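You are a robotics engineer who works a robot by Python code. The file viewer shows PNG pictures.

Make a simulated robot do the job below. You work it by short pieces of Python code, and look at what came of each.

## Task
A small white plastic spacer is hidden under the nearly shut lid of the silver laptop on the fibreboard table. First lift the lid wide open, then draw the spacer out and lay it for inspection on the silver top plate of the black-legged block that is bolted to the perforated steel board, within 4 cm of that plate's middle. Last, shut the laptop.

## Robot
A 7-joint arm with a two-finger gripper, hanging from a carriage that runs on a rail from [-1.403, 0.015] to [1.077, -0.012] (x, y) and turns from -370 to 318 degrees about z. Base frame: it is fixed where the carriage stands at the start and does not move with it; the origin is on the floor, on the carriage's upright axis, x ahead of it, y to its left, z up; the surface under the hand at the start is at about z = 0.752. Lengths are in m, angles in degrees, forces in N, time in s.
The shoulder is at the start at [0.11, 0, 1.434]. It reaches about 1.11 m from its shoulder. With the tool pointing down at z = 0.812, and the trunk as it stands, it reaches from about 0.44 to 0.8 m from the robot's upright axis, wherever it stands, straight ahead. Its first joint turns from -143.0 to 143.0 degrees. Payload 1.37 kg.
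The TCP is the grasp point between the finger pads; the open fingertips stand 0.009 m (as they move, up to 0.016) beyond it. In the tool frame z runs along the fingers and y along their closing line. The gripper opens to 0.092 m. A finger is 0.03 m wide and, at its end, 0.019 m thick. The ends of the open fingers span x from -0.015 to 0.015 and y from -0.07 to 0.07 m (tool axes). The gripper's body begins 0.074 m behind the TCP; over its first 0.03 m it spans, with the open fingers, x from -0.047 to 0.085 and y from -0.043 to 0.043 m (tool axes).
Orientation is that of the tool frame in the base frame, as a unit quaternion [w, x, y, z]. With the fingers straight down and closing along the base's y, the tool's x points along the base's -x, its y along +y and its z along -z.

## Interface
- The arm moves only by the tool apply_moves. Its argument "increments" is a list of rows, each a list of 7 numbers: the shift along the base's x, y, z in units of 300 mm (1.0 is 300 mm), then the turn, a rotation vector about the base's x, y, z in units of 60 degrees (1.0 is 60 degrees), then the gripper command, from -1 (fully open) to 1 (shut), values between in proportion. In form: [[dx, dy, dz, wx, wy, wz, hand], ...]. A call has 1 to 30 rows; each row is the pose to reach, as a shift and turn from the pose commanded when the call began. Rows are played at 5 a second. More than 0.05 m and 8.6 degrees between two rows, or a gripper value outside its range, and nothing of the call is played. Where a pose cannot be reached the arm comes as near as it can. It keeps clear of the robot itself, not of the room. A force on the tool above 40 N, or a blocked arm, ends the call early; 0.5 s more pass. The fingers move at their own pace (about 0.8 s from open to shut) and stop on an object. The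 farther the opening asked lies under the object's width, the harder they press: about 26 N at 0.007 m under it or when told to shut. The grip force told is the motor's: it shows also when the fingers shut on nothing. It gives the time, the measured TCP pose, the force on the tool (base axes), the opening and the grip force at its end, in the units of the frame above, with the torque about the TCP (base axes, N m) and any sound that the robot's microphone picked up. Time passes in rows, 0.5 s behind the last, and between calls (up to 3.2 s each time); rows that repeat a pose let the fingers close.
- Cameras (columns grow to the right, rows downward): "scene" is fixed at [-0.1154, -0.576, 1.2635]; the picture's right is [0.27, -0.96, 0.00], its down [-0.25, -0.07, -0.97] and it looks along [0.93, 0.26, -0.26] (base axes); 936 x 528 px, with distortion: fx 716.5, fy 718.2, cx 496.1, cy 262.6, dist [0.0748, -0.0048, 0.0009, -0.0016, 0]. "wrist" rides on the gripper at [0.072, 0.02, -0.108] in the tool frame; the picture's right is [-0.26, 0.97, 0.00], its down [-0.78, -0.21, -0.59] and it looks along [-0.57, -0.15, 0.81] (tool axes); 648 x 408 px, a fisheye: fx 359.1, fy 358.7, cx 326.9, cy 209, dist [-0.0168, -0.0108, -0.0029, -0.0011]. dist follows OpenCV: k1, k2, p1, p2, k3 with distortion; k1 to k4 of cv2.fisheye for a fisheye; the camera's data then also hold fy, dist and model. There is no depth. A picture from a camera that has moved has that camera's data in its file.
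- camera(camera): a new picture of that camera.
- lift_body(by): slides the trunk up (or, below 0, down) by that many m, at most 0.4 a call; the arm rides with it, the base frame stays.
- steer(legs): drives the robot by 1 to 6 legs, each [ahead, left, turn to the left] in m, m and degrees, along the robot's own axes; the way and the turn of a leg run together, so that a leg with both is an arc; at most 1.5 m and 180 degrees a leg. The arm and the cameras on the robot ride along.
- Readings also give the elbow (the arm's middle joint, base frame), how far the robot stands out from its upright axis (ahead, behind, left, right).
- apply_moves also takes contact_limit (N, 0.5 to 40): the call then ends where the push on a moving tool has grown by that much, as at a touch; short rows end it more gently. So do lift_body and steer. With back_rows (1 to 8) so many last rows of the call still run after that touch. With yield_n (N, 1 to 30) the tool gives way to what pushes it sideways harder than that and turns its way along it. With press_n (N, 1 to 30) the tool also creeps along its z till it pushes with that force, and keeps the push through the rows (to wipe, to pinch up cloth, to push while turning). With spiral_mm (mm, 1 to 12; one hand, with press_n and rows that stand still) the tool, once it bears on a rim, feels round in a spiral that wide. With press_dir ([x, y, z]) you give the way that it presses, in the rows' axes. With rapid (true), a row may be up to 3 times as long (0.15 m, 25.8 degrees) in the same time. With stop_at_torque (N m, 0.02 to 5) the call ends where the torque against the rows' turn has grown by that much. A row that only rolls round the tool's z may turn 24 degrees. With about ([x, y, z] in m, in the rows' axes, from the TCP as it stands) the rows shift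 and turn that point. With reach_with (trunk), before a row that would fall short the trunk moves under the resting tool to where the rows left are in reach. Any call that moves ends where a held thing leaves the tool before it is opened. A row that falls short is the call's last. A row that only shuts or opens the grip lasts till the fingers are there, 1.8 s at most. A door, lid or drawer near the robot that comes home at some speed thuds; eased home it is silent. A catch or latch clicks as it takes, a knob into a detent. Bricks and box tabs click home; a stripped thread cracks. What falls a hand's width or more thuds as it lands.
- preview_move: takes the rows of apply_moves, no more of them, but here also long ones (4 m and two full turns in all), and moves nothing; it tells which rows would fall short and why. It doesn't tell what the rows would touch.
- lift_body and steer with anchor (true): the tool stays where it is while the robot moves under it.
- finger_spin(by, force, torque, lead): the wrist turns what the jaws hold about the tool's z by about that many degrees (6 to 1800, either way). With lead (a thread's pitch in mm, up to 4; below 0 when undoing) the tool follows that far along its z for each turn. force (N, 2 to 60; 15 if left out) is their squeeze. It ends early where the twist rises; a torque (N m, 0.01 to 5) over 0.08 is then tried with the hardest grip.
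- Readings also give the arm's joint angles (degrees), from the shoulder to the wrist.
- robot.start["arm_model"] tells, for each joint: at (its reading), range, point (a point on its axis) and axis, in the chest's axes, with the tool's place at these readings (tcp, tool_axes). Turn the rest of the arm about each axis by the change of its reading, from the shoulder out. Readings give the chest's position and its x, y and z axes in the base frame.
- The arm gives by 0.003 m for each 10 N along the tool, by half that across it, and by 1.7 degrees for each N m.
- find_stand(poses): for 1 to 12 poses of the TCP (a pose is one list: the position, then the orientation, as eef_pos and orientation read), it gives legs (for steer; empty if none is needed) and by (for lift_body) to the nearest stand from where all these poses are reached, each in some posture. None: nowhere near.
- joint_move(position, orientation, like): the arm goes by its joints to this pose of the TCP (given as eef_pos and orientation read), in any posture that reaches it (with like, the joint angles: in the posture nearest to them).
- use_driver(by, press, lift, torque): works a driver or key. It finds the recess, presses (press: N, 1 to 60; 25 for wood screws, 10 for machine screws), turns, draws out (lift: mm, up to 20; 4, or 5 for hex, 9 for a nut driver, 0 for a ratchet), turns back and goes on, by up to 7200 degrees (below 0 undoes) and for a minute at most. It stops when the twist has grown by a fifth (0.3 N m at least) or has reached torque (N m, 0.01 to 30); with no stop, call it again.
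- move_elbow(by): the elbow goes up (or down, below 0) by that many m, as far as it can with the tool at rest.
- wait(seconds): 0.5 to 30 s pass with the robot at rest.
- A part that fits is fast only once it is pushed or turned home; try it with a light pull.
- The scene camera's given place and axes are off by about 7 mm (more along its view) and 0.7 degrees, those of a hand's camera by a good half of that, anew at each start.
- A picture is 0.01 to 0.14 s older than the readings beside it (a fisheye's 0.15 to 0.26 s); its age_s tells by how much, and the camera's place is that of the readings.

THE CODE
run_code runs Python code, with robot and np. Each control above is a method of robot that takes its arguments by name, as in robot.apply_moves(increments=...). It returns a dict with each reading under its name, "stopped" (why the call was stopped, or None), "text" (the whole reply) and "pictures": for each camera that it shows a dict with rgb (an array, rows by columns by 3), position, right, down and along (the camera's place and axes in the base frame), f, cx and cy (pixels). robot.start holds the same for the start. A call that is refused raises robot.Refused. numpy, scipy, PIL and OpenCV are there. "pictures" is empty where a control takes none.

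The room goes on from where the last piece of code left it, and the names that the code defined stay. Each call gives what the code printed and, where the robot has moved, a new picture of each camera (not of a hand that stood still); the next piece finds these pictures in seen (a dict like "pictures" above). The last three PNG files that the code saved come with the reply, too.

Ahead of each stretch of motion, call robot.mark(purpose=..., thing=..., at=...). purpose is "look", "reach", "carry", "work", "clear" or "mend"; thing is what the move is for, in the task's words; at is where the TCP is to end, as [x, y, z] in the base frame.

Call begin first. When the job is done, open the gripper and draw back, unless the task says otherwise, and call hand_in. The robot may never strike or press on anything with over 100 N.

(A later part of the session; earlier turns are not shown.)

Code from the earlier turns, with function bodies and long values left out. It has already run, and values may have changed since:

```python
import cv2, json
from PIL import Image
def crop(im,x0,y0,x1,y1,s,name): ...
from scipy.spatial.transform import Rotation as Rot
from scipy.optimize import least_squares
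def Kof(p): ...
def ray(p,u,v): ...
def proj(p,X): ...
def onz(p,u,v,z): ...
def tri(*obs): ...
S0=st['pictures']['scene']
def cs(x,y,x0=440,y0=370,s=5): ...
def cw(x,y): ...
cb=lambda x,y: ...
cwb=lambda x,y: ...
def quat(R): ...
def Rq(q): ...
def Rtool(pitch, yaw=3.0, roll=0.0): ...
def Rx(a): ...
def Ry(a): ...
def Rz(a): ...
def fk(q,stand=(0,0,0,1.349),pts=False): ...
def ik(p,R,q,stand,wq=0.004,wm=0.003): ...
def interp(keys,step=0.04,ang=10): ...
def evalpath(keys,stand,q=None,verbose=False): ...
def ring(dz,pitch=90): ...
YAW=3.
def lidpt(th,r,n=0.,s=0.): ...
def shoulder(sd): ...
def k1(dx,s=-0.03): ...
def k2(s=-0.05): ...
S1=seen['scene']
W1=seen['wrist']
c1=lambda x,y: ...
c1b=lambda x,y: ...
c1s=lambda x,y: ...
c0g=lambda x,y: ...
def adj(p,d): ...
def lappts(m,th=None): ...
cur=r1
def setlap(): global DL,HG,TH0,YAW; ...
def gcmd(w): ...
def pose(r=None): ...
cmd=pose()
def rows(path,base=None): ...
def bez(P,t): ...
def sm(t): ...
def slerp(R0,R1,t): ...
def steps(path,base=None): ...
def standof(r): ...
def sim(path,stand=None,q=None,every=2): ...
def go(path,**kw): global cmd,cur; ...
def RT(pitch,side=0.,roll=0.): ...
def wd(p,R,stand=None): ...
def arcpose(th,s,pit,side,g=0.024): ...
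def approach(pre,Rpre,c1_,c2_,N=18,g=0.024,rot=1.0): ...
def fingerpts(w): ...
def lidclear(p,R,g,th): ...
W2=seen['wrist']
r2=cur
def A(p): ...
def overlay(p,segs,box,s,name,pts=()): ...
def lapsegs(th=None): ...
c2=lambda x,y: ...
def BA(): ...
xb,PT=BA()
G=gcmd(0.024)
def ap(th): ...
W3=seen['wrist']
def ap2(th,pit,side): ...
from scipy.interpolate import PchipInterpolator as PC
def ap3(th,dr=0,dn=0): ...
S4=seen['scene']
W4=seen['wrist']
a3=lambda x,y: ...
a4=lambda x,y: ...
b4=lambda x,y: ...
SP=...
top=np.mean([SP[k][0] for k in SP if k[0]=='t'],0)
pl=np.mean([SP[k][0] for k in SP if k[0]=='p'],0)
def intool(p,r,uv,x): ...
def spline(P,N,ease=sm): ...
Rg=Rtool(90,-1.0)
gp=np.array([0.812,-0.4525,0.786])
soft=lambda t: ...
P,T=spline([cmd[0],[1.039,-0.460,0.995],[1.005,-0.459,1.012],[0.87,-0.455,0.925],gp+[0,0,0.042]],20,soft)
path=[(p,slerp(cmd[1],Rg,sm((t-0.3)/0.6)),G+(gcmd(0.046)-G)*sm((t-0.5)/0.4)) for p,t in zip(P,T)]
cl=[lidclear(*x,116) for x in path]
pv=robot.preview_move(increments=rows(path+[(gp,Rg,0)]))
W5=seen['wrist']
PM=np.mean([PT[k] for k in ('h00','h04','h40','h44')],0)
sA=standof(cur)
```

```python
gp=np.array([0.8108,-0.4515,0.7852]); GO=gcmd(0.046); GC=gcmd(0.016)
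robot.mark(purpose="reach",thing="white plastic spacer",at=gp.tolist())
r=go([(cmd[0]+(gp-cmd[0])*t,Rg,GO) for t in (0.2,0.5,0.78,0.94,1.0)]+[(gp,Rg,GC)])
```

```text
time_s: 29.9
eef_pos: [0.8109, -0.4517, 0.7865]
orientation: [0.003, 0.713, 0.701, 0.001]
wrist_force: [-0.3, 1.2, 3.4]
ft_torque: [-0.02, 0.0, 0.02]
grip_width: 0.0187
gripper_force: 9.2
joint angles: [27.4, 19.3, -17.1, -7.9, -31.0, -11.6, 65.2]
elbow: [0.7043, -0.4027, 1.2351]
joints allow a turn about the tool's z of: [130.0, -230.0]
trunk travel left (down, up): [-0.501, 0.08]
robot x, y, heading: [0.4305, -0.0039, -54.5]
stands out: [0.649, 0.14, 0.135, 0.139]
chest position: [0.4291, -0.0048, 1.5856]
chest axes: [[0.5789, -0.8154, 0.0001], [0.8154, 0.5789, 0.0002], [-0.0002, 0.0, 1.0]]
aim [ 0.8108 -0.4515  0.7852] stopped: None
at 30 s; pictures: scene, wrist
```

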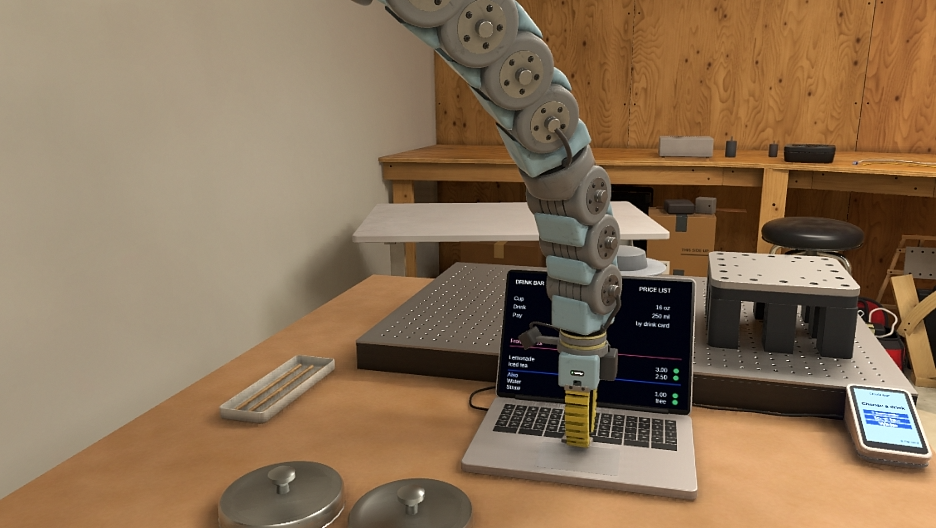

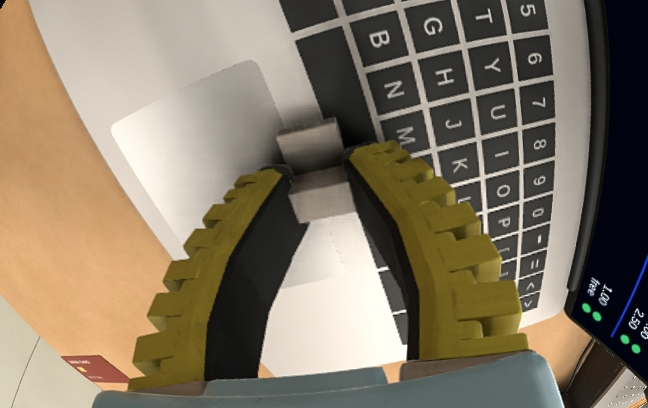

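```python
S6=seen['scene'];W6=seen['wrist'];r6=cur
def closepose(th,s,pf,sf,dn=0.,r=0.19):
    R=RT(float(pf(th)),float(sf(th))); return (lidpt(th,r,0.005+0.017+dn,s),R,1.0)
for dx in (0.48,0.52,0.56):
  for zt in (1.62,1.655):
    sB=(sA[0]+dx,sA[1]-0.0109*dx,sA[2],zt)
    rr=np.linalg.norm((PM-shoulder(sB))[:2]); print(dx,zt,'trunk for placing',round(0.9485+0.213+np.sqrt(0.762**2-rr**2),3))
    for s in (-0.02,-0.05):
        pf=PC([0,30,60,90,120],[100,108,122,132,132]); sf=PC([0,30,60,90,120],[-10,0,12,14,10])
        print('   ',s,[round(wd(*closepose(th,s,pf,sf)[:2],sB),3) for th in (120,105,90,75,60,45,30,15,0)])
```

```text
0.48 1.62 trunk for placing 1.455
    -0.02 [0.707, 0.684, 0.668, 0.654, 0.648, 0.65, 0.664, 0.696, 0.735]
    -0.05 [0.725, 0.703, 0.688, 0.673, 0.668, 0.668, 0.682, 0.712, 0.749]
0.48 1.655 trunk for placing 1.455
    -0.02 [0.734, 0.711, 0.695, 0.681, 0.676, 0.678, 0.693, 0.726, 0.765]
    -0.05 [0.751, 0.729, 0.714, 0.7, 0.694, 0.695, 0.709, 0.74, 0.778]
0.52 1.62 trunk for placing 1.49
    -0.02 [0.696, 0.675, 0.662, 0.651, 0.649, 0.655, 0.673, 0.707, 0.746]
    -0.05 [0.713, 0.694, 0.681, 0.67, 0.669, 0.673, 0.69, 0.722, 0.76]
0.52 1.655 trunk for placing 1.49
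    -0.02 [0.723, 0.702, 0.689, 0.678, 0.677, 0.682, 0.701, 0.736, 0.776]
    -0.05 [0.74, 0.72, 0.708, 0.697, 0.695, 0.7, 0.717, 0.75, 0.789]
0.56 1.62 trunk for placing 1.517
    -0.02 [0.686, 0.668, 0.657, 0.65, 0.653, 0.662, 0.683, 0.719, 0.759]
    -0.05 [0.704, 0.687, 0.677, 0.67, 0.672, 0.68, 0.7, 0.734, 0.773]
0.56 1.655 trunk for placing 1.517
    -0.02 [0.714, 0.695, 0.685, 0.677, 0.68, 0.689, 0.711, 0.748, 0.788]
    -0.05 [0.731, 0.714, 0.703, 0.696, 0.698, 0.707, 0.727, 0.762, 0.801]
at 30 s; pictures: none, as the robot has not moved
```

```python
DX=0.52
cp=np.array([PM[0]-DX,PM[1]+0.0109*DX-0.0005,1.04])
N=18
path=[(bez([cmd[0],cmd[0]+[0,0,0.08],[0.78,-0.62,0.97],cp],sm(i/N)),Rg,GC) for i in range(1,N+1)]
print(steps(path),[round(wd(p,R),3) for p,R,g in path])
pv=robot.preview_move(increments=rows(path)); print(pv['text'])
if 'every row' in pv['text']:
    robot.mark(purpose="carry",thing="white plastic spacer",at=cp.tolist())
    r=go(path)
```

```text
(np.float64(0.0378), np.float64(0.0)) [0.756, 0.751, 0.744, 0.736, 0.728, 0.72, 0.714, 0.711, 0.71, 0.713, 0.718, 0.726, 0.735, 0.744, 0.752, 0.759, 0.763, 0.764]
every row is in reach
time_s: 34.0
eef_pos: [0.7374, -0.7385, 1.0419]
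orientation: [0.0, 0.713, 0.701, 0.003]
wrist_force: [-0.3, -0.5, 0.2]
ft_torque: [0.0, -0.01, 0.02]
grip_width: 0.0177
gripper_force: 5.9
joint angles: [13.5, 25.6, 0.8, 0.2, 0.8, -25.8, 21.2]
elbow: [0.664, -0.5443, 1.3884]
joints allow a turn about the tool's z of: [150.0, -190.0]
trunk travel left (down, up): [-0.501, 0.08]
robot x, y, heading: [0.4305, -0.0039, -54.5]
stands out: [0.839, 0.14, 0.1, 0.23]
chest position: [0.4285, -0.0047, 1.5844]
chest axes: [[0.579, -0.8154, 0.0], [0.8154, 0.579, 0.0], [-0.0001, 0.0, 1.0]]
aim [ 0.737  -0.7377  1.04  ] stopped: None
at 34 s; pictures: scene, wrist
```

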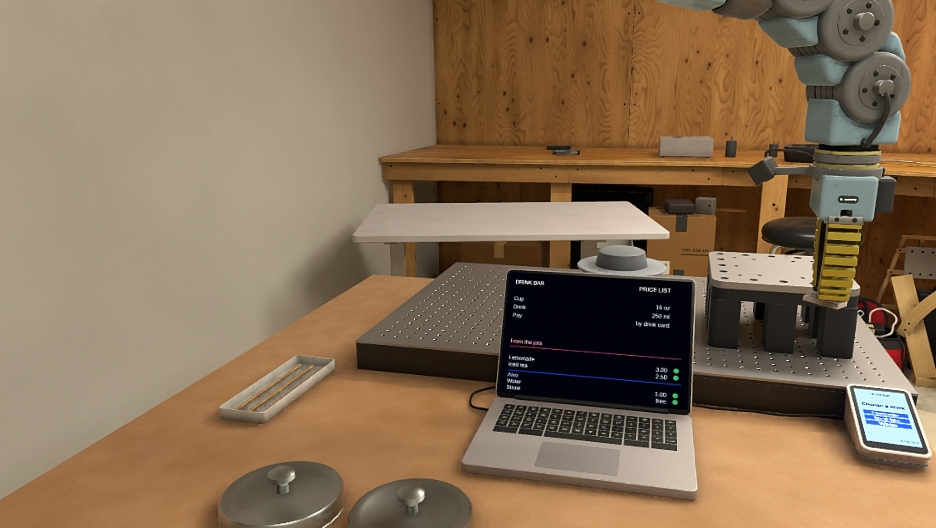

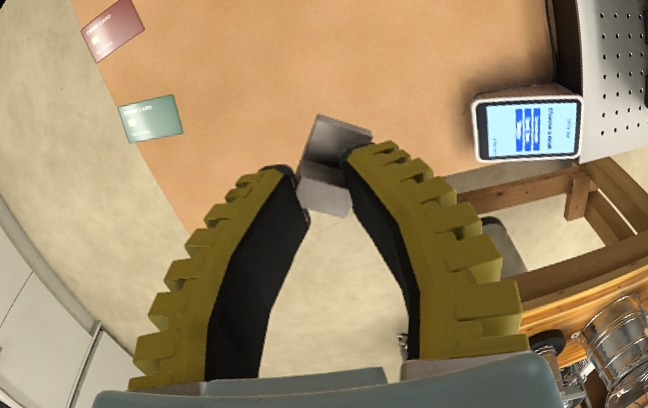

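```python
S7=seen['scene'];W7=seen['wrist'];r7=cur
def gam(a,g=0.7): return (255*(a/255.)**g).astype(np.uint8)
z=lambda p,b,s: cv2.resize(p['rgb'][b[1]:b[3],b[0]:b[2]],None,fx=s,fy=s,interpolation=cv2.INTER_CUBIC)
Image.fromarray(gam(np.hstack([z(W6,(260,100,390,240),6),z(W7,(260,100,390,240),6)]))).save('a.png')
Image.fromarray(gam(z(S7,(790,260,870,325),14))).save('b.png')
```

```text
at 34 s; pictures: a.png, b.png
```

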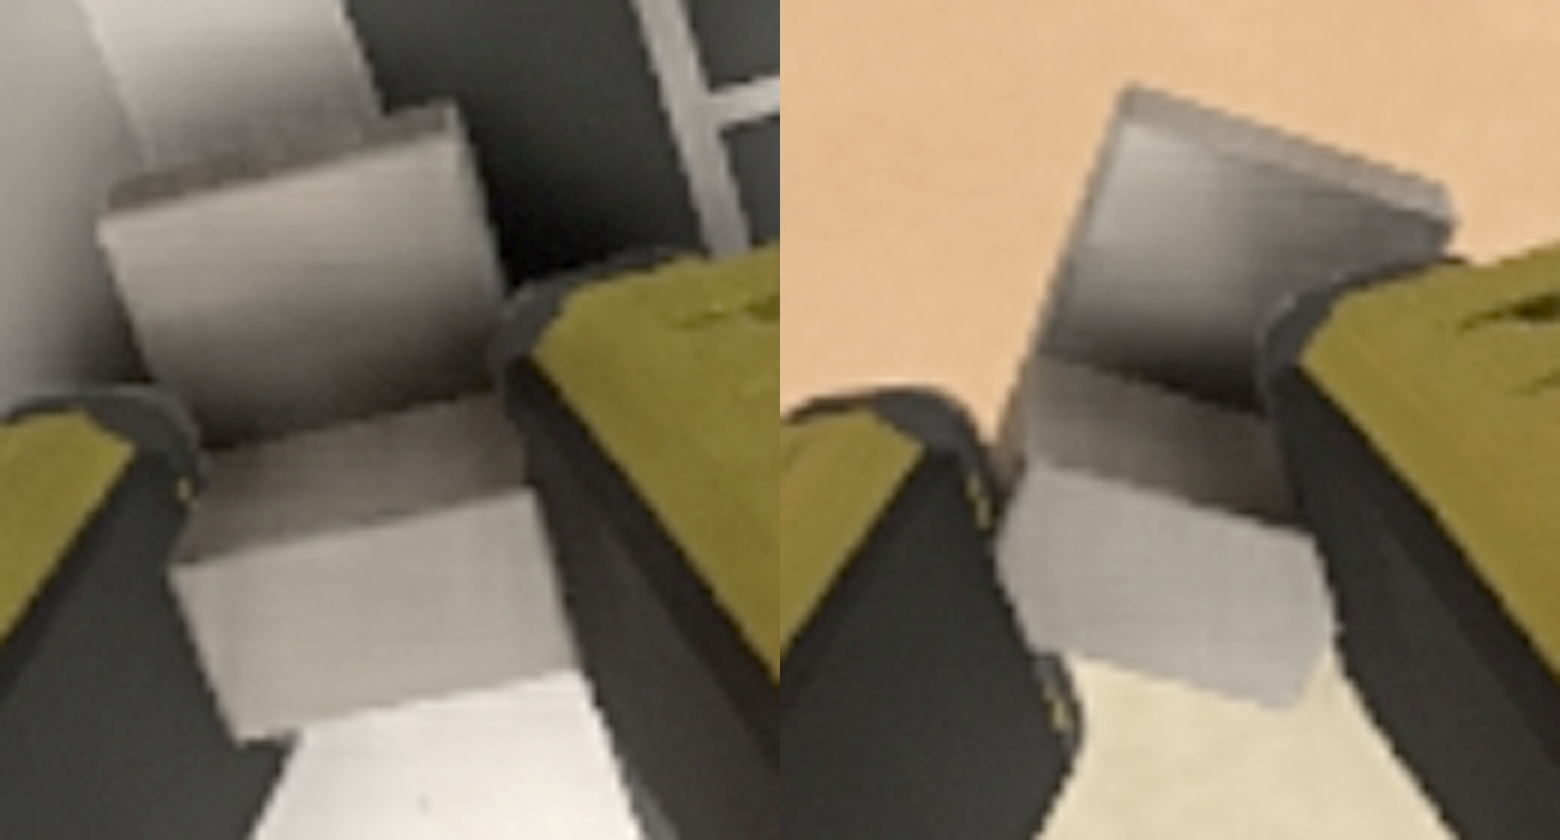

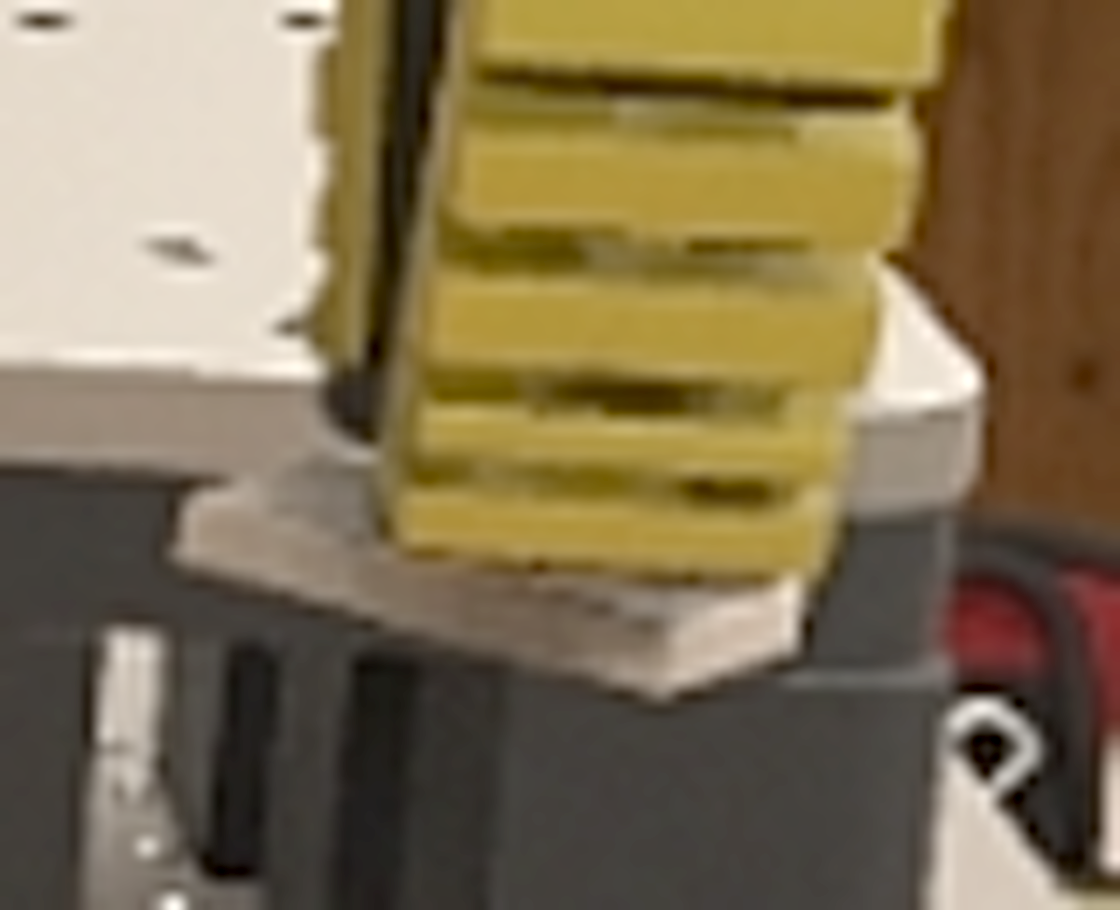

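```python
# spacer frame: origin at the bottom centre, axes as it lay on the laptop
M={'plFL':(-.0108,.0195,.005),'plBL':(.0108,.0195,.005),'plFR':(-.0108,-.0195,.005),'plBR':(.0108,-.0195,.005),
   'btFL':(-.0108,.0195,0),'btBL':(.0108,.0195,0),'btFR':(-.0108,-.0195,0),'btBR':(.0108,-.0195,0),
   'topFL':(-.0105,.0024,.0175),'topBL':(.0105,.0024,.0175),'topFR':(-.0105,-.011,.0175),'topBR':(.0105,-.011,.0175),'rtFL':(-.0105,.0024,.005),'rtBL':(.0105,.0024,.005)}
def fitsp(ob,r,yaw0):
    p_,R_=pose(r)
    def f(x): return np.ravel([proj(A(p),x[:3]+Rot.from_rotvec(x[3:]).apply(M[n]))[0]-uv for p,n,uv in ob])
    s=least_squares(f,np.r_[p_-[0,0,.02],0,0,np.radians(yaw0)],x_scale=[.001]*3+[.05]*3)
    print('rel to TCP',s.x[:3]-p_,'zyx',Rot.from_rotvec(s.x[3:]).as_euler('zyx',degrees=True).round(1),'res',s.fun.round(1)); return s.x
w=lambda x,y: cs(x%780,y,260,100,6); s7=lambda x,y: cs(x,y,790,260,14)
x6=fitsp([(W6,'plFL',w(97,222)),(W6,'plBL',w(465,132)),(W6,'btFL',w(110,183)),(W6,'btBL',w(455,97)),(W6,'topFL',w(168,570)),(W6,'topBL',w(535,487)),(W6,'topFR',w(237,745)),(W6,'topBR',w(582,668))],r6,0)
o7=[(W7,'plFL',w(1120,120)),(W7,'plBL',w(1458,226)),(W7,'btFL',w(1130,83)),(W7,'btBL',w(1447,187)),(W7,'topFL',w(1030,463)),(W7,'rtFL',w(1035,352)),(W7,'topBR',w(1295,712))]
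x7=fitsp(o7,r7,-30)
x7=fitsp(o7+[(S7,'btFL',s7(170,555)),(S7,'btFR',s7(660,698)),(S7,'btBR',s7(800,642)),(S7,'plFR',s7(668,640))],r7,-30)
```

```text
rel to TCP [-0.0006  0.0027 -0.0162] zyx [-2.5  1.6  0.6] res [ 0.4 -0.9 -0.9 -0.4 -0.5 -0.   0.   0.2  1.2 -0.3 -0.2  0.4  0.5  0.  -0.5  1. ]
rel to TCP [ 0.0032  0.0028 -0.0237] zyx [-35.   -0.5   3.9] res [ 0.3 -0.2  0.  -0.5 -1.2  0.2  0.3 -0.1  0.4  0.2  1.2  0.  -1.1  0.3]
rel to TCP [ 0.0032  0.0035 -0.023 ] zyx [-35.4  -0.6   5.1] res [ 0.3 -0.5  0.4 -0.5 -1.2 -0.3  0.6 -0.5  0.2  0.5  0.8 -0.4 -1.5  0.3  1.7 -0.8  0.8 -0.3  0.1  0.7  1.2 -0.5]
at 34 s; pictures: none, as the robot has not moved
```

```python
ims=[W7]
for i in range(3):
    rr=robot.camera(camera='wrist'); ims.append(rr['pictures']['wrist']); print(rr['text'][:200],rr['pictures']['wrist']['age_s'])
g=lambda p: cv2.cvtColor(p['rgb'],cv2.COLOR_RGB2GRAY).astype(np.float32)
for p in ims[1:]:
    for box in ((305,108,376,142),(308,195,352,222)):
        a,b=[g(q)[box[1]:box[3],box[0]:box[2]] for q in (W7,p)]
        print(cv2.findTransformECC(a,b,np.eye(2,3,dtype=np.float32),cv2.MOTION_TRANSLATION)[1][:,2],end=' ')
    print()
Image.fromarray(gam(np.hstack([z(W7,(260,100,390,240),6),z(ims[-1],(260,100,390,240),6)]))).save('a.png')
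```

```text
taken 0.178
taken 0.178
taken 0.178
[-0.0045  0.0121] [-0.0149 -0.0003] 
[0.0013 0.0021] [-0.0145  0.0059] 
[0.0014 0.0011] [-0.0029  0.0011]
at 34 s; pictures: a.png
```

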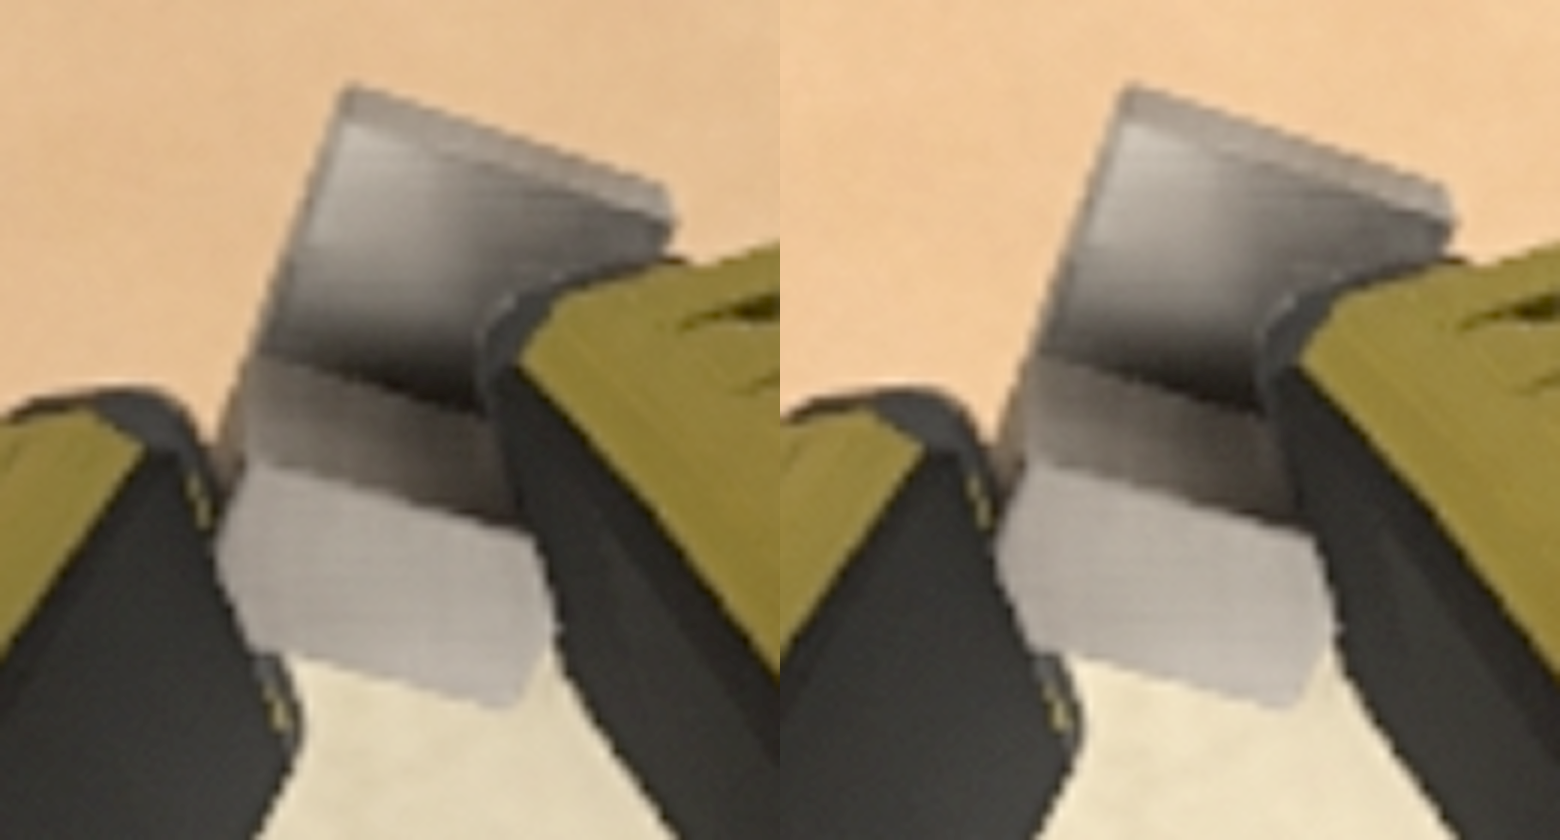

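```python
r=robot.wait(seconds=0.5); print(r['time_s'],r['grip_width'],r['gripper_force'],r['wrist_force'])
p=robot.camera(camera='wrist')['pictures']['wrist']
for box in ((305,108,376,142),(308,195,352,222)):
    a,b=[g(q)[box[1]:box[3],box[0]:box[2]] for q in (W7,p)]
    print(cv2.findTransformECC(a,b,np.eye(2,3,dtype=np.float32),cv2.MOTION_TRANSLATION)[1][:,2],end=' ')
Image.fromarray(gam(np.hstack([z(W7,(260,100,390,240),6),z(p,(260,100,390,240),6)]))).save('a.png')
```

```text
34.5 0.0177 5.8 [0.2, 0.3, -0.1]
[0.0204 0.0068] [0.002  0.0273]
at 35 s; pictures: scene, wrist, a.png
```

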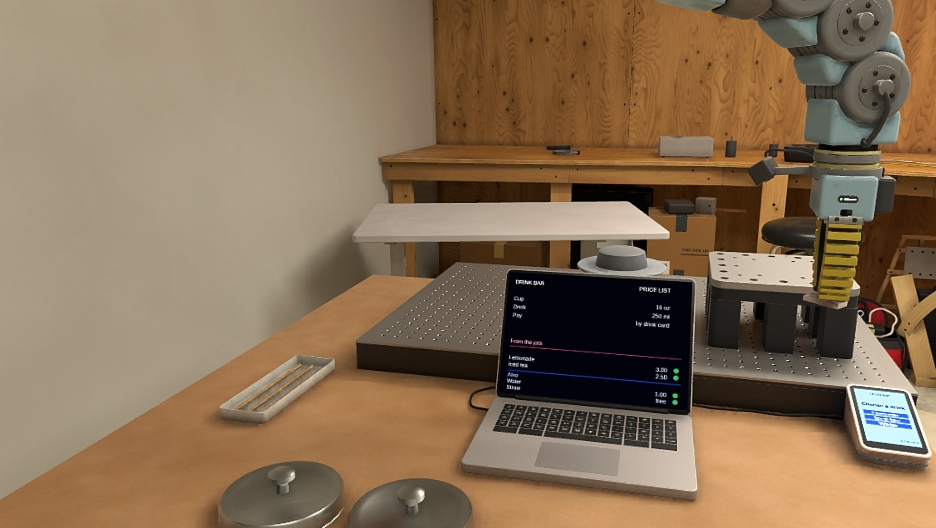

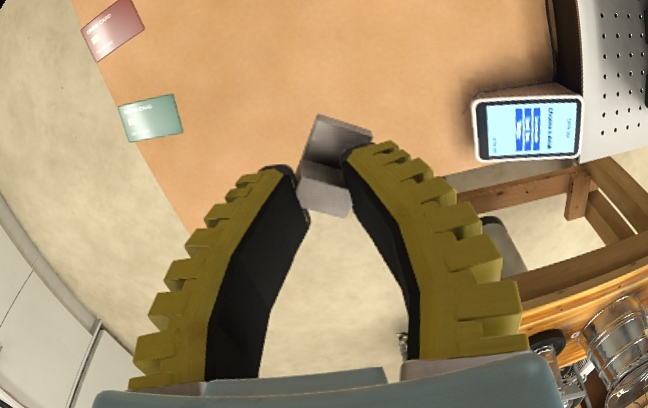

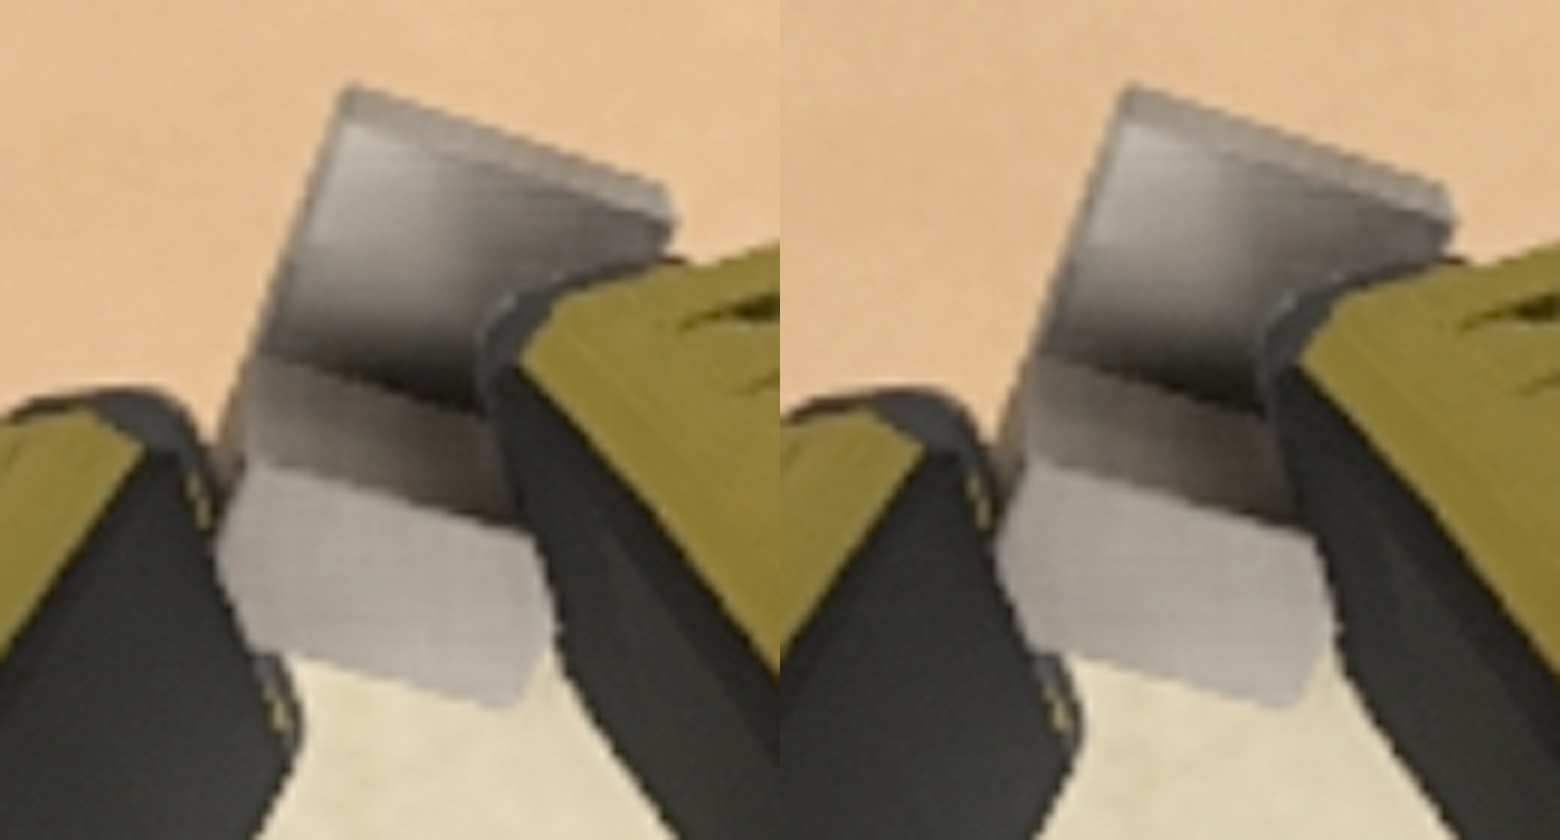

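```python
dx=PM[0]-0.003-cur['eef_pos'][0]; h=np.radians(standof(cur)[2]); v=Rz(-h)@[dx,-0.0109*dx,0]
robot.mark(purpose="carry",thing="white plastic spacer",at=[float(PM[0]-0.003),float(PM[1]),1.04])
r=robot.steer(legs=[[float(v[0]),float(v[1]),0]]); print(r['text'],r['stopped']); cur=r; cmd=pose()
```

```text
time_s: 37.7
eef_pos: [1.254, -0.7425, 1.0404]
orientation: [0.0, 0.712, 0.702, 0.003]
wrist_force: [0.4, 0.3, -0.5]
ft_torque: [0.01, 0.01, -0.03]
grip_width: 0.0177
gripper_force: 5.5
joint angles: [13.5, 25.5, 0.8, 0.2, 0.7, -25.8, 21.2]
elbow: [1.1823, -0.548, 1.3835]
trunk travel left (down, up): [-0.501, 0.08]
robot x, y, heading: [0.9459, -0.008, -54.4]
stands out: [0.839, 0.14, 0.1, 0.23]
chest position: [0.9442, -0.0109, 1.5833]
chest axes: [[0.5808, -0.8141, -0.0001], [0.8141, 0.5808, 0.0], [0.0, -0.0001, 1.0]] None
at 38 s; pictures: scene, wrist
```

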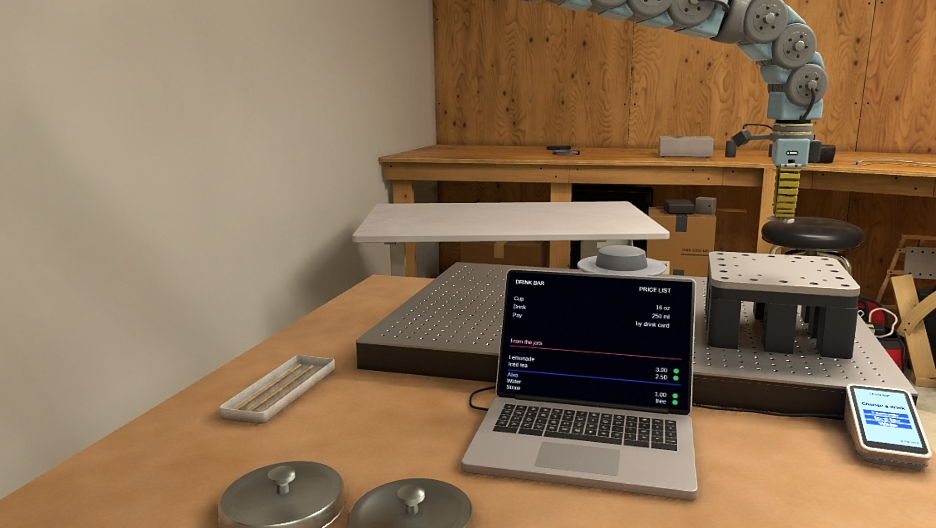

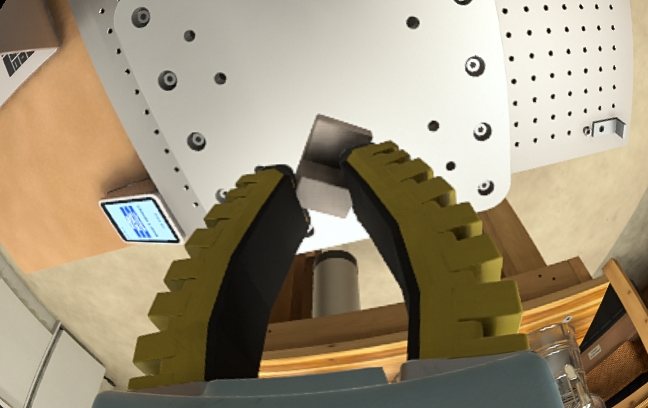

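```python
S8=seen['scene'];W8=seen['wrist'];r8=cur
for n,uv,s_ in [('h01',(141,17.5),cb(442,298)),('h02',(167.5,80),cb(621,309)),('h03',(196.5,141),cb(804,320)),('h44',(485.5,187.5),cb(868,175)),('h43',(482.5,131),cb(706,167)),('h42',(474.5,66),cb(548,158))]:
    print(n,PT.get(n),tri((A(W8),*uv),(A(S0),*s_)),onz(A(W8),*uv,0.930))
```

```text
h01 [ 1.1611 -0.6963  0.9303] (array([ 1.1605, -0.6733,  0.9325]), [0.0227, 0.0227]) [ 1.1608 -0.6503  0.93  ]
h02 [ 1.1618 -0.744   0.9304] (array([ 1.157 , -0.7204,  0.9288]), [0.0228, 0.0228]) [ 1.1614 -0.6975  0.93  ]
h03 [ 1.1621 -0.7913  0.9304] (array([ 1.1546, -0.7693,  0.9255]), [0.0217, 0.0217]) [ 1.1622 -0.7451  0.93  ]
h44 [ 1.3515 -0.8365  0.9301] (array([ 1.3541, -0.8374,  0.93  ]), [0.0008, 0.0008]) [ 1.3543 -0.8384  0.93  ]
h43 None (array([ 1.3541, -0.79  ,  0.9295]), [0.0005, 0.0005]) [ 1.354  -0.7903  0.93  ]
h42 None (array([ 1.3531, -0.7425,  0.9297]), [0.0004, 0.0004]) [ 1.353  -0.7429  0.93  ]
at 38 s; pictures: none, as the robot has not moved
```

```python
robot.mark(purpose="carry",thing="white plastic spacer",at=[1.254,-0.7425,0.9525])
r=robot.lift_body(by=-0.088,contact_limit=2.5); print(r['text'],r['stopped']); cur=r; cmd=pose()
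```

```text
time_s: 43.6
eef_pos: [1.2553, -0.7427, 0.9542]
orientation: [0.002, 0.713, 0.701, 0.002]
wrist_force: [1.3, -0.9, 0.4]
ft_torque: [0.01, -0.02, 0.02]
grip_width: 0.0177
gripper_force: 6.7
joint angles: [13.1, 25.3, 1.0, 0.5, 0.8, -26.0, 21.1]
elbow: [1.1826, -0.5482, 1.2995]
trunk travel left (down, up): [-0.413, 0.168]
robot x, y, heading: [0.9464, -0.0079, -54.4]
stands out: [0.839, 0.14, 0.1, 0.23]
chest position: [0.9432, -0.0105, 1.4976]
chest axes: [[0.5808, -0.814, -0.0001], [0.814, 0.5808, 0.0], [0.0, 0.0, 1.0]] None
at 44 s; pictures: scene, wrist
```

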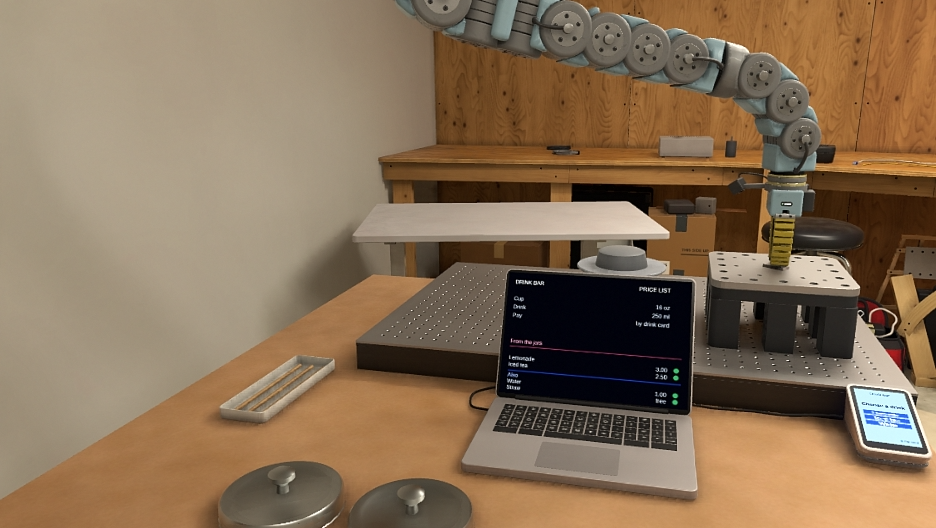

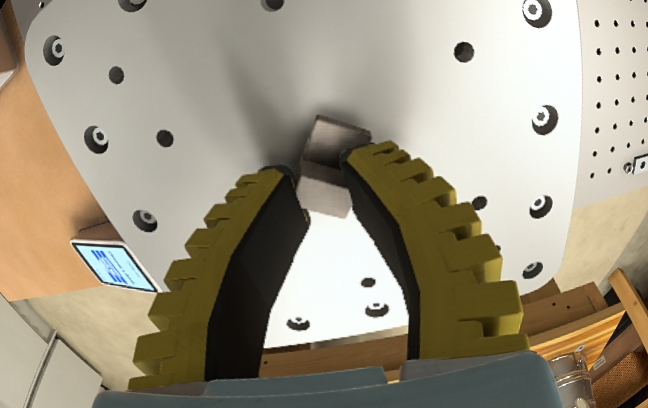

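```python
S9=seen['scene'];W9=seen['wrist'];r9=cur
TP=np.array([[x,y,zz] for x in (-0.013,0.013) for y,zz in ((-.012,.0135),(-.006,.0135),(.006,.0135),(.012,.0135))]+[[x,y,.009] for x in (-.015,.015) for y in (-.02,.02)])
def cpose(th,dn=0.,rr=0.19):
    R=RT(float(pf(th)),float(sf(th)),-90); t=np.radians(th); n=Rz(np.radians(YAW))@[np.sin(t),0,np.cos(t)]
    c=R@[0.012,0,0.011]
    return (lidpt(th,rr,0.005+dn,SC)-c+n*(c@n-(TP@R.T@n).min()),R,1.0)
SC=-0.03
pf=PC([-3,30,60,90,116],[94,108,124,130,130]); sf=PC([-3,30,60,90,116],[-4,4,12,12,6])
print(RT(130,0,-90))
sB=standof(cur)
for zt in (1.62,1.635,1.65):
    s_=(*sB[:3],zt); print(zt,[round(wd(*cpose(116,0.035)[:2],s_),3)],[round(wd(*cpose(th)[:2],s_),3) for th in (116,105,90,75,60,45,30,15,0,-2)])
s_=(*sB[:3],1.635); p0=cmd[0]+[0,0,1.635-sB[3]]; pe,Re,_=cpose(116,0.02)
path=[(bez([p0,[1.18,-0.62,1.07],pe+[0.04,-0.01,0.04],pe],sm(i/18)),slerp(Rg,Re,sm(i/18)),1.) for i in range(1,19)]
print([round(wd(p,R,s_),3) for p,R,g_ in path])
q=sim(path+[cpose(th) for th in np.linspace(116,-2,14)],stand=s_)
```

```text
[[-0.7654 -0.04   -0.6423]
 [-0.0306  0.9992 -0.0257]
 [ 0.6428 -0.     -0.766 ]]
1.62 [0.696] [0.676, 0.668, 0.661, 0.656, 0.662, 0.67, 0.688, 0.722, 0.759, 0.764]
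1.635 [0.708] [0.688, 0.679, 0.672, 0.668, 0.674, 0.682, 0.7, 0.734, 0.771, 0.776]
1.65 [0.719] [0.7, 0.691, 0.684, 0.679, 0.685, 0.694, 0.712, 0.747, 0.784, 0.789]
[0.762, 0.757, 0.749, 0.739, 0.728, 0.717, 0.706, 0.697, 0.691, 0.687, 0.685, 0.686, 0.688, 0.691, 0.694, 0.697, 0.698, 0.699]
1 [ 1.248 -0.73   1.089] [  1.  27.   9.  -2.   3. -25.  14.] 0.0
3 [ 1.227 -0.696  1.08 ] [-11.  27.  17.  -3.   3. -25.   2.] 0.0
5 [ 1.197 -0.647  1.061] [-22.  27.  23.  -5.   0. -24. -11.] 0.0
7 [ 1.162 -0.593  1.032] [-29.  26.  27.  -7.  -5. -23. -23.] 0.0
9 [ 1.129 -0.543  0.999] [-34.  26.  28.  -9. -10. -21. -33.] 0.0
11 [ 1.1   -0.506  0.968] [-38.  24.  28. -10. -12. -19. -40.] 0.0
13 [ 1.078 -0.485  0.945] [-42.  22.  27. -10. -11. -19. -47.] 0.0
15 [ 1.066 -0.477  0.931] [-44.  20.  26. -10. -10. -19. -52.] 0.0
17 [ 1.062 -0.475  0.927] [-46.  20.  26. -10. -10. -19. -54.] 0.0
19 [ 1.016 -0.478  0.947] [-43.  21.  29. -11. -14. -18. -59.] 0.0
21 [ 0.958 -0.481  0.958] [-37.  22.  30. -12. -19. -17. -63.] 0.0
23 [ 0.899 -0.483  0.951] [-30.  22.  31. -13. -22. -14. -68.] 0.0
25 [ 0.845 -0.485  0.927] [-19.  21.  30. -13. -16. -11. -81.] 0.0
27 [ 0.8   -0.486  0.888] [  -2.   21.   28.  -14.    2.   -7. -109.] 0.0
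29 [ 0.771 -0.486  0.836] [  11.   18.   24.  -10.   37.   -8. -142.] 0.0
31 [ 0.76  -0.486  0.782] [  24.   12.   18.   -2.   43.  -12. -138.] 0.0
at 44 s; pictures: none, as the robot has not moved
```

```python
robot.mark(purpose="clear",thing="white plastic spacer",at=[1.255,-0.743,1.087])
r=go([(cmd[0],cmd[1],gcmd(w_)) for w_ in (0.023,0.046)])
if r['grip_width']>0.04:
    r=robot.lift_body(by=0.135); print(r['text'],r['stopped']); cur=r; cmd=pose()
```

```text
time_s: 44.6
eef_pos: [1.2543, -0.7432, 0.9533]
orientation: [0.002, 0.713, 0.701, 0.002]
wrist_force: [0.3, -1.0, 0.3]
mean force: [-0.05, -0.29, 0.23]
ft_torque: [0.01, 0.04, -0.05]
grip_width: 0.0472
gripper_force: 2.4
joint angles: [13.5, 25.2, 0.8, 0.6, 0.7, -26.0, 21.2]
elbow: [1.1795, -0.5492, 1.2949]
joints allow a turn about the tool's z of: [150.0, -190.0]
trunk travel left (down, up): [-0.413, 0.168]
robot x, y, heading: [0.9464, -0.0079, -54.4]
stands out: [0.839, 0.14, 0.1, 0.23]
chest position: [0.9433, -0.0105, 1.4976]
chest axes: [[0.5808, -0.8141, 0.0], [0.8141, 0.5808, 0.0], [0.0, 0.0, 1.0]]
aim [ 1.2553 -0.7427  0.9542] stopped: None
time_s: 46.8
eef_pos: [1.2561, -0.743, 1.0885]
orientation: [0.0, 0.713, 0.702, 0.003]
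wrist_force: [0.5, -0.3, 1.1]
ft_torque: [-0.02, 0.01, 0.0]
grip_width: 0.0472
gripper_force: 2.1
joint angles: [13.6, 25.5, 0.7, 0.2, 0.6, -25.8, 21.3]
elbow: [1.1808, -0.5469, 1.4335]
trunk travel left (down, up): [-0.548, 0.033]
robot x, y, heading: [0.9464, -0.0079, -54.4]
stands out: [0.839, 0.14, 0.1, 0.229]
chest position: [0.9433, -0.01, 1.6306]
chest axes: [[0.5809, -0.814, 0.0], [0.814, 0.5809, 0.0001], [-0.0001, -0.0001, 1.0]] None
at 47 s; pictures: scene, wrist
```

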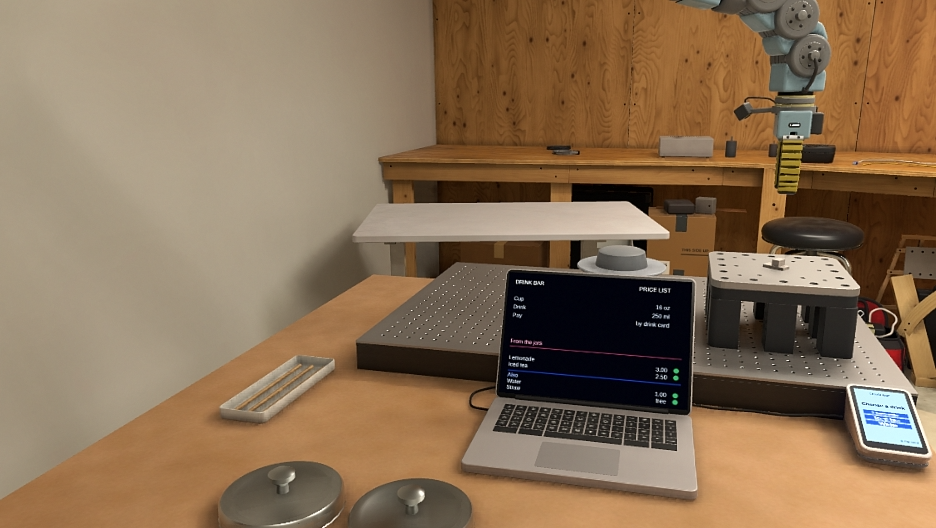

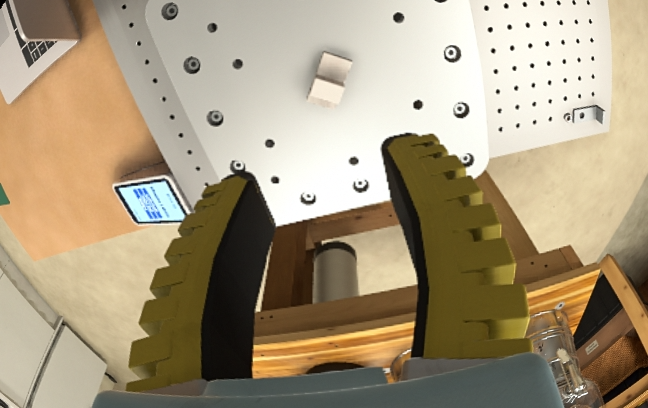

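```python
S10=seen['scene'];W10=seen['wrist'];r10=cur
sp=onz(A(W10),330.5,79,0.935); print('spacer',sp,'off',np.linalg.norm((sp-PM)[:2]))
sf=PC([-3,30,60,90,116],[-9,4,14,13,6])
GS=gcmd(0.002)
cq=lambda th,dn=0.:(*cpose(th,dn)[:2],GS)
pe,Re,_=cq(116,0.018); N=19
path=[(bez([cmd[0],[1.18,-0.62,1.07],pe+[0.04,-0.01,0.04],pe],sm(i/N)),slerp(cmd[1],Re,sm(i/N)),GO+(GS-GO)*sm(i/10)) for i in range(1,N+1)]
body=np.array([[x,y,zz] for x in (-0.08,0.1) for y in (-.045,.045) for zz in (-0.074,-0.14)])
def pedclear(p,R):
    X=p+np.vstack([body,fingerpts(0.01)])@R.T; rr=np.hypot(X[:,0]-1.29,X[:,1]+0.459)
    return round(float(np.hypot(np.maximum(rr-0.09,0),np.maximum(X[:,2]-0.942,0)).min()),3)
cl=[lidclear(*x,116) for x in path]; pc=[pedclear(p,R) for p,R,_ in path]; print(steps(path),cl,pc)
pv=robot.preview_move(increments=rows(path+[cq(th) for th in np.linspace(112,-2,11)])); print(pv['text'])
if 'every row' in pv['text'] and min(cl)>0.01 and min(pc)>0.02 and steps(path)[1]<8.6:
    robot.mark(purpose="reach",thing="lid of the silver laptop",at=pe.tolist())
    go(path)
    overlay(seen['scene'],lapsegs(116),(440,250,720,510),4,'b.png')
```

```text
spacer [ 1.2591 -0.7414  0.935 ] off 0.0025592729575037473
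(np.float64(0.0338), np.float64(7.7)) [0.239, 0.232, 0.221, 0.205, 0.186, 0.165, 0.142, 0.12, 0.099, 0.079, 0.059, 0.041, 0.028, 0.022, 0.02, 0.018, 0.017, 0.016, 0.016] [0.219, 0.211, 0.198, 0.181, 0.162, 0.142, 0.124, 0.108, 0.09, 0.078, 0.075, 0.058, 0.041, 0.026, 0.017, 0.019, 0.026, 0.031, 0.033]
every row is in reach
at 47 s; pictures: scene, wrist
```

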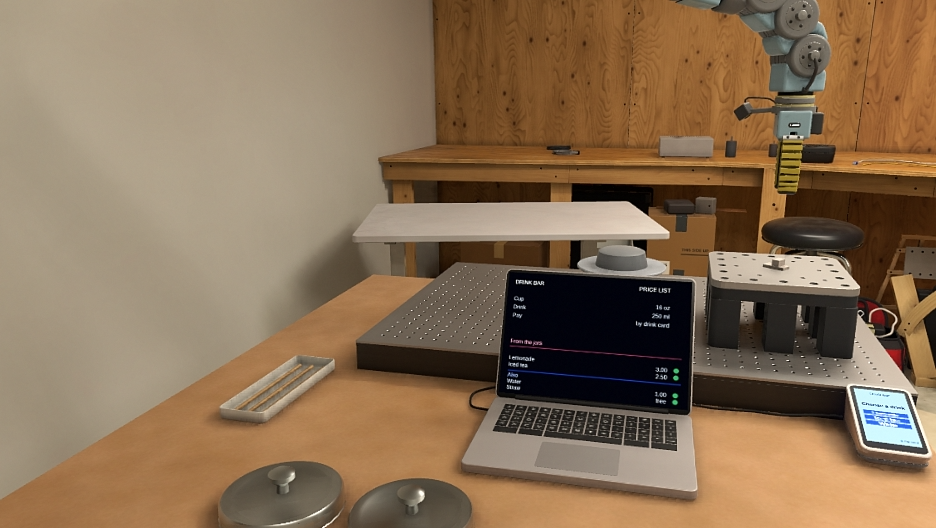

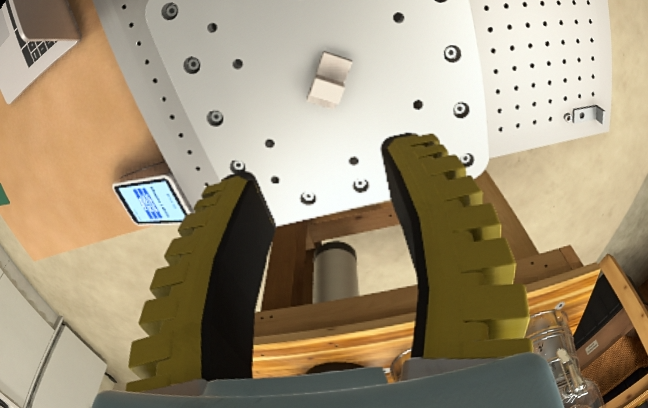

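```python
pf=PC([-3,30,60,90,116],[94,108,123,127,127])
pe,Re,_=cq(116,0.018)
path=[(bez([cmd[0],[1.17,-0.62,1.07],pe+[0.032,-0.01,0.048],pe],sm(i/N)),slerp(cmd[1],Re,sm(i/N)),GO+(GS-GO)*sm(i/10)) for i in range(1,N+1)]
cl=[lidclear(*x,116) for x in path]; pc=[pedclear(p,R) for p,R,_ in path]; print(steps(path),min(cl),min(pc))
pv=robot.preview_move(increments=rows(path+[cq(th) for th in np.linspace(112,-2,11)])); print(pv['text'])
if 'every row' in pv['text'] and min(cl)>0.01 and min(pc)>0.02 and steps(path)[1]<8.6:
    robot.mark(purpose="reach",thing="lid of the silver laptop",at=pe.tolist())
    go(path)
```

```text
(np.float64(0.0336), np.float64(7.6)) 0.016 0.025
every row is in reach
time_s: 51.2
eef_pos: [1.0586, -0.4759, 0.9285]
orientation: [-0.317, -0.002, 0.947, 0.044]
wrist_force: [0.3, -0.1, 0.2]
ft_torque: [0.03, 0.01, -0.01]
grip_width: 0.003
gripper_force: 4.0
joint angles: [55.8, 22.6, -28.1, -12.6, -47.1, -22.8, -17.2]
elbow: [1.135, -0.4545, 1.3412]
joints allow a turn about the tool's z of: [200.0, -150.0]
trunk travel left (down, up): [-0.548, 0.033]
robot x, y, heading: [0.9464, -0.0079, -54.4]
stands out: [0.611, 0.14, 0.107, 0.225]
chest position: [0.9431, -0.0094, 1.6325]
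chest axes: [[0.5807, -0.8141, 0.0001], [0.8141, 0.5807, -0.0002], [0.0001, 0.0002, 1.0]]
aim [ 1.0598 -0.4755  0.9284] stopped: None
at 51 s; pictures: scene, wrist
```

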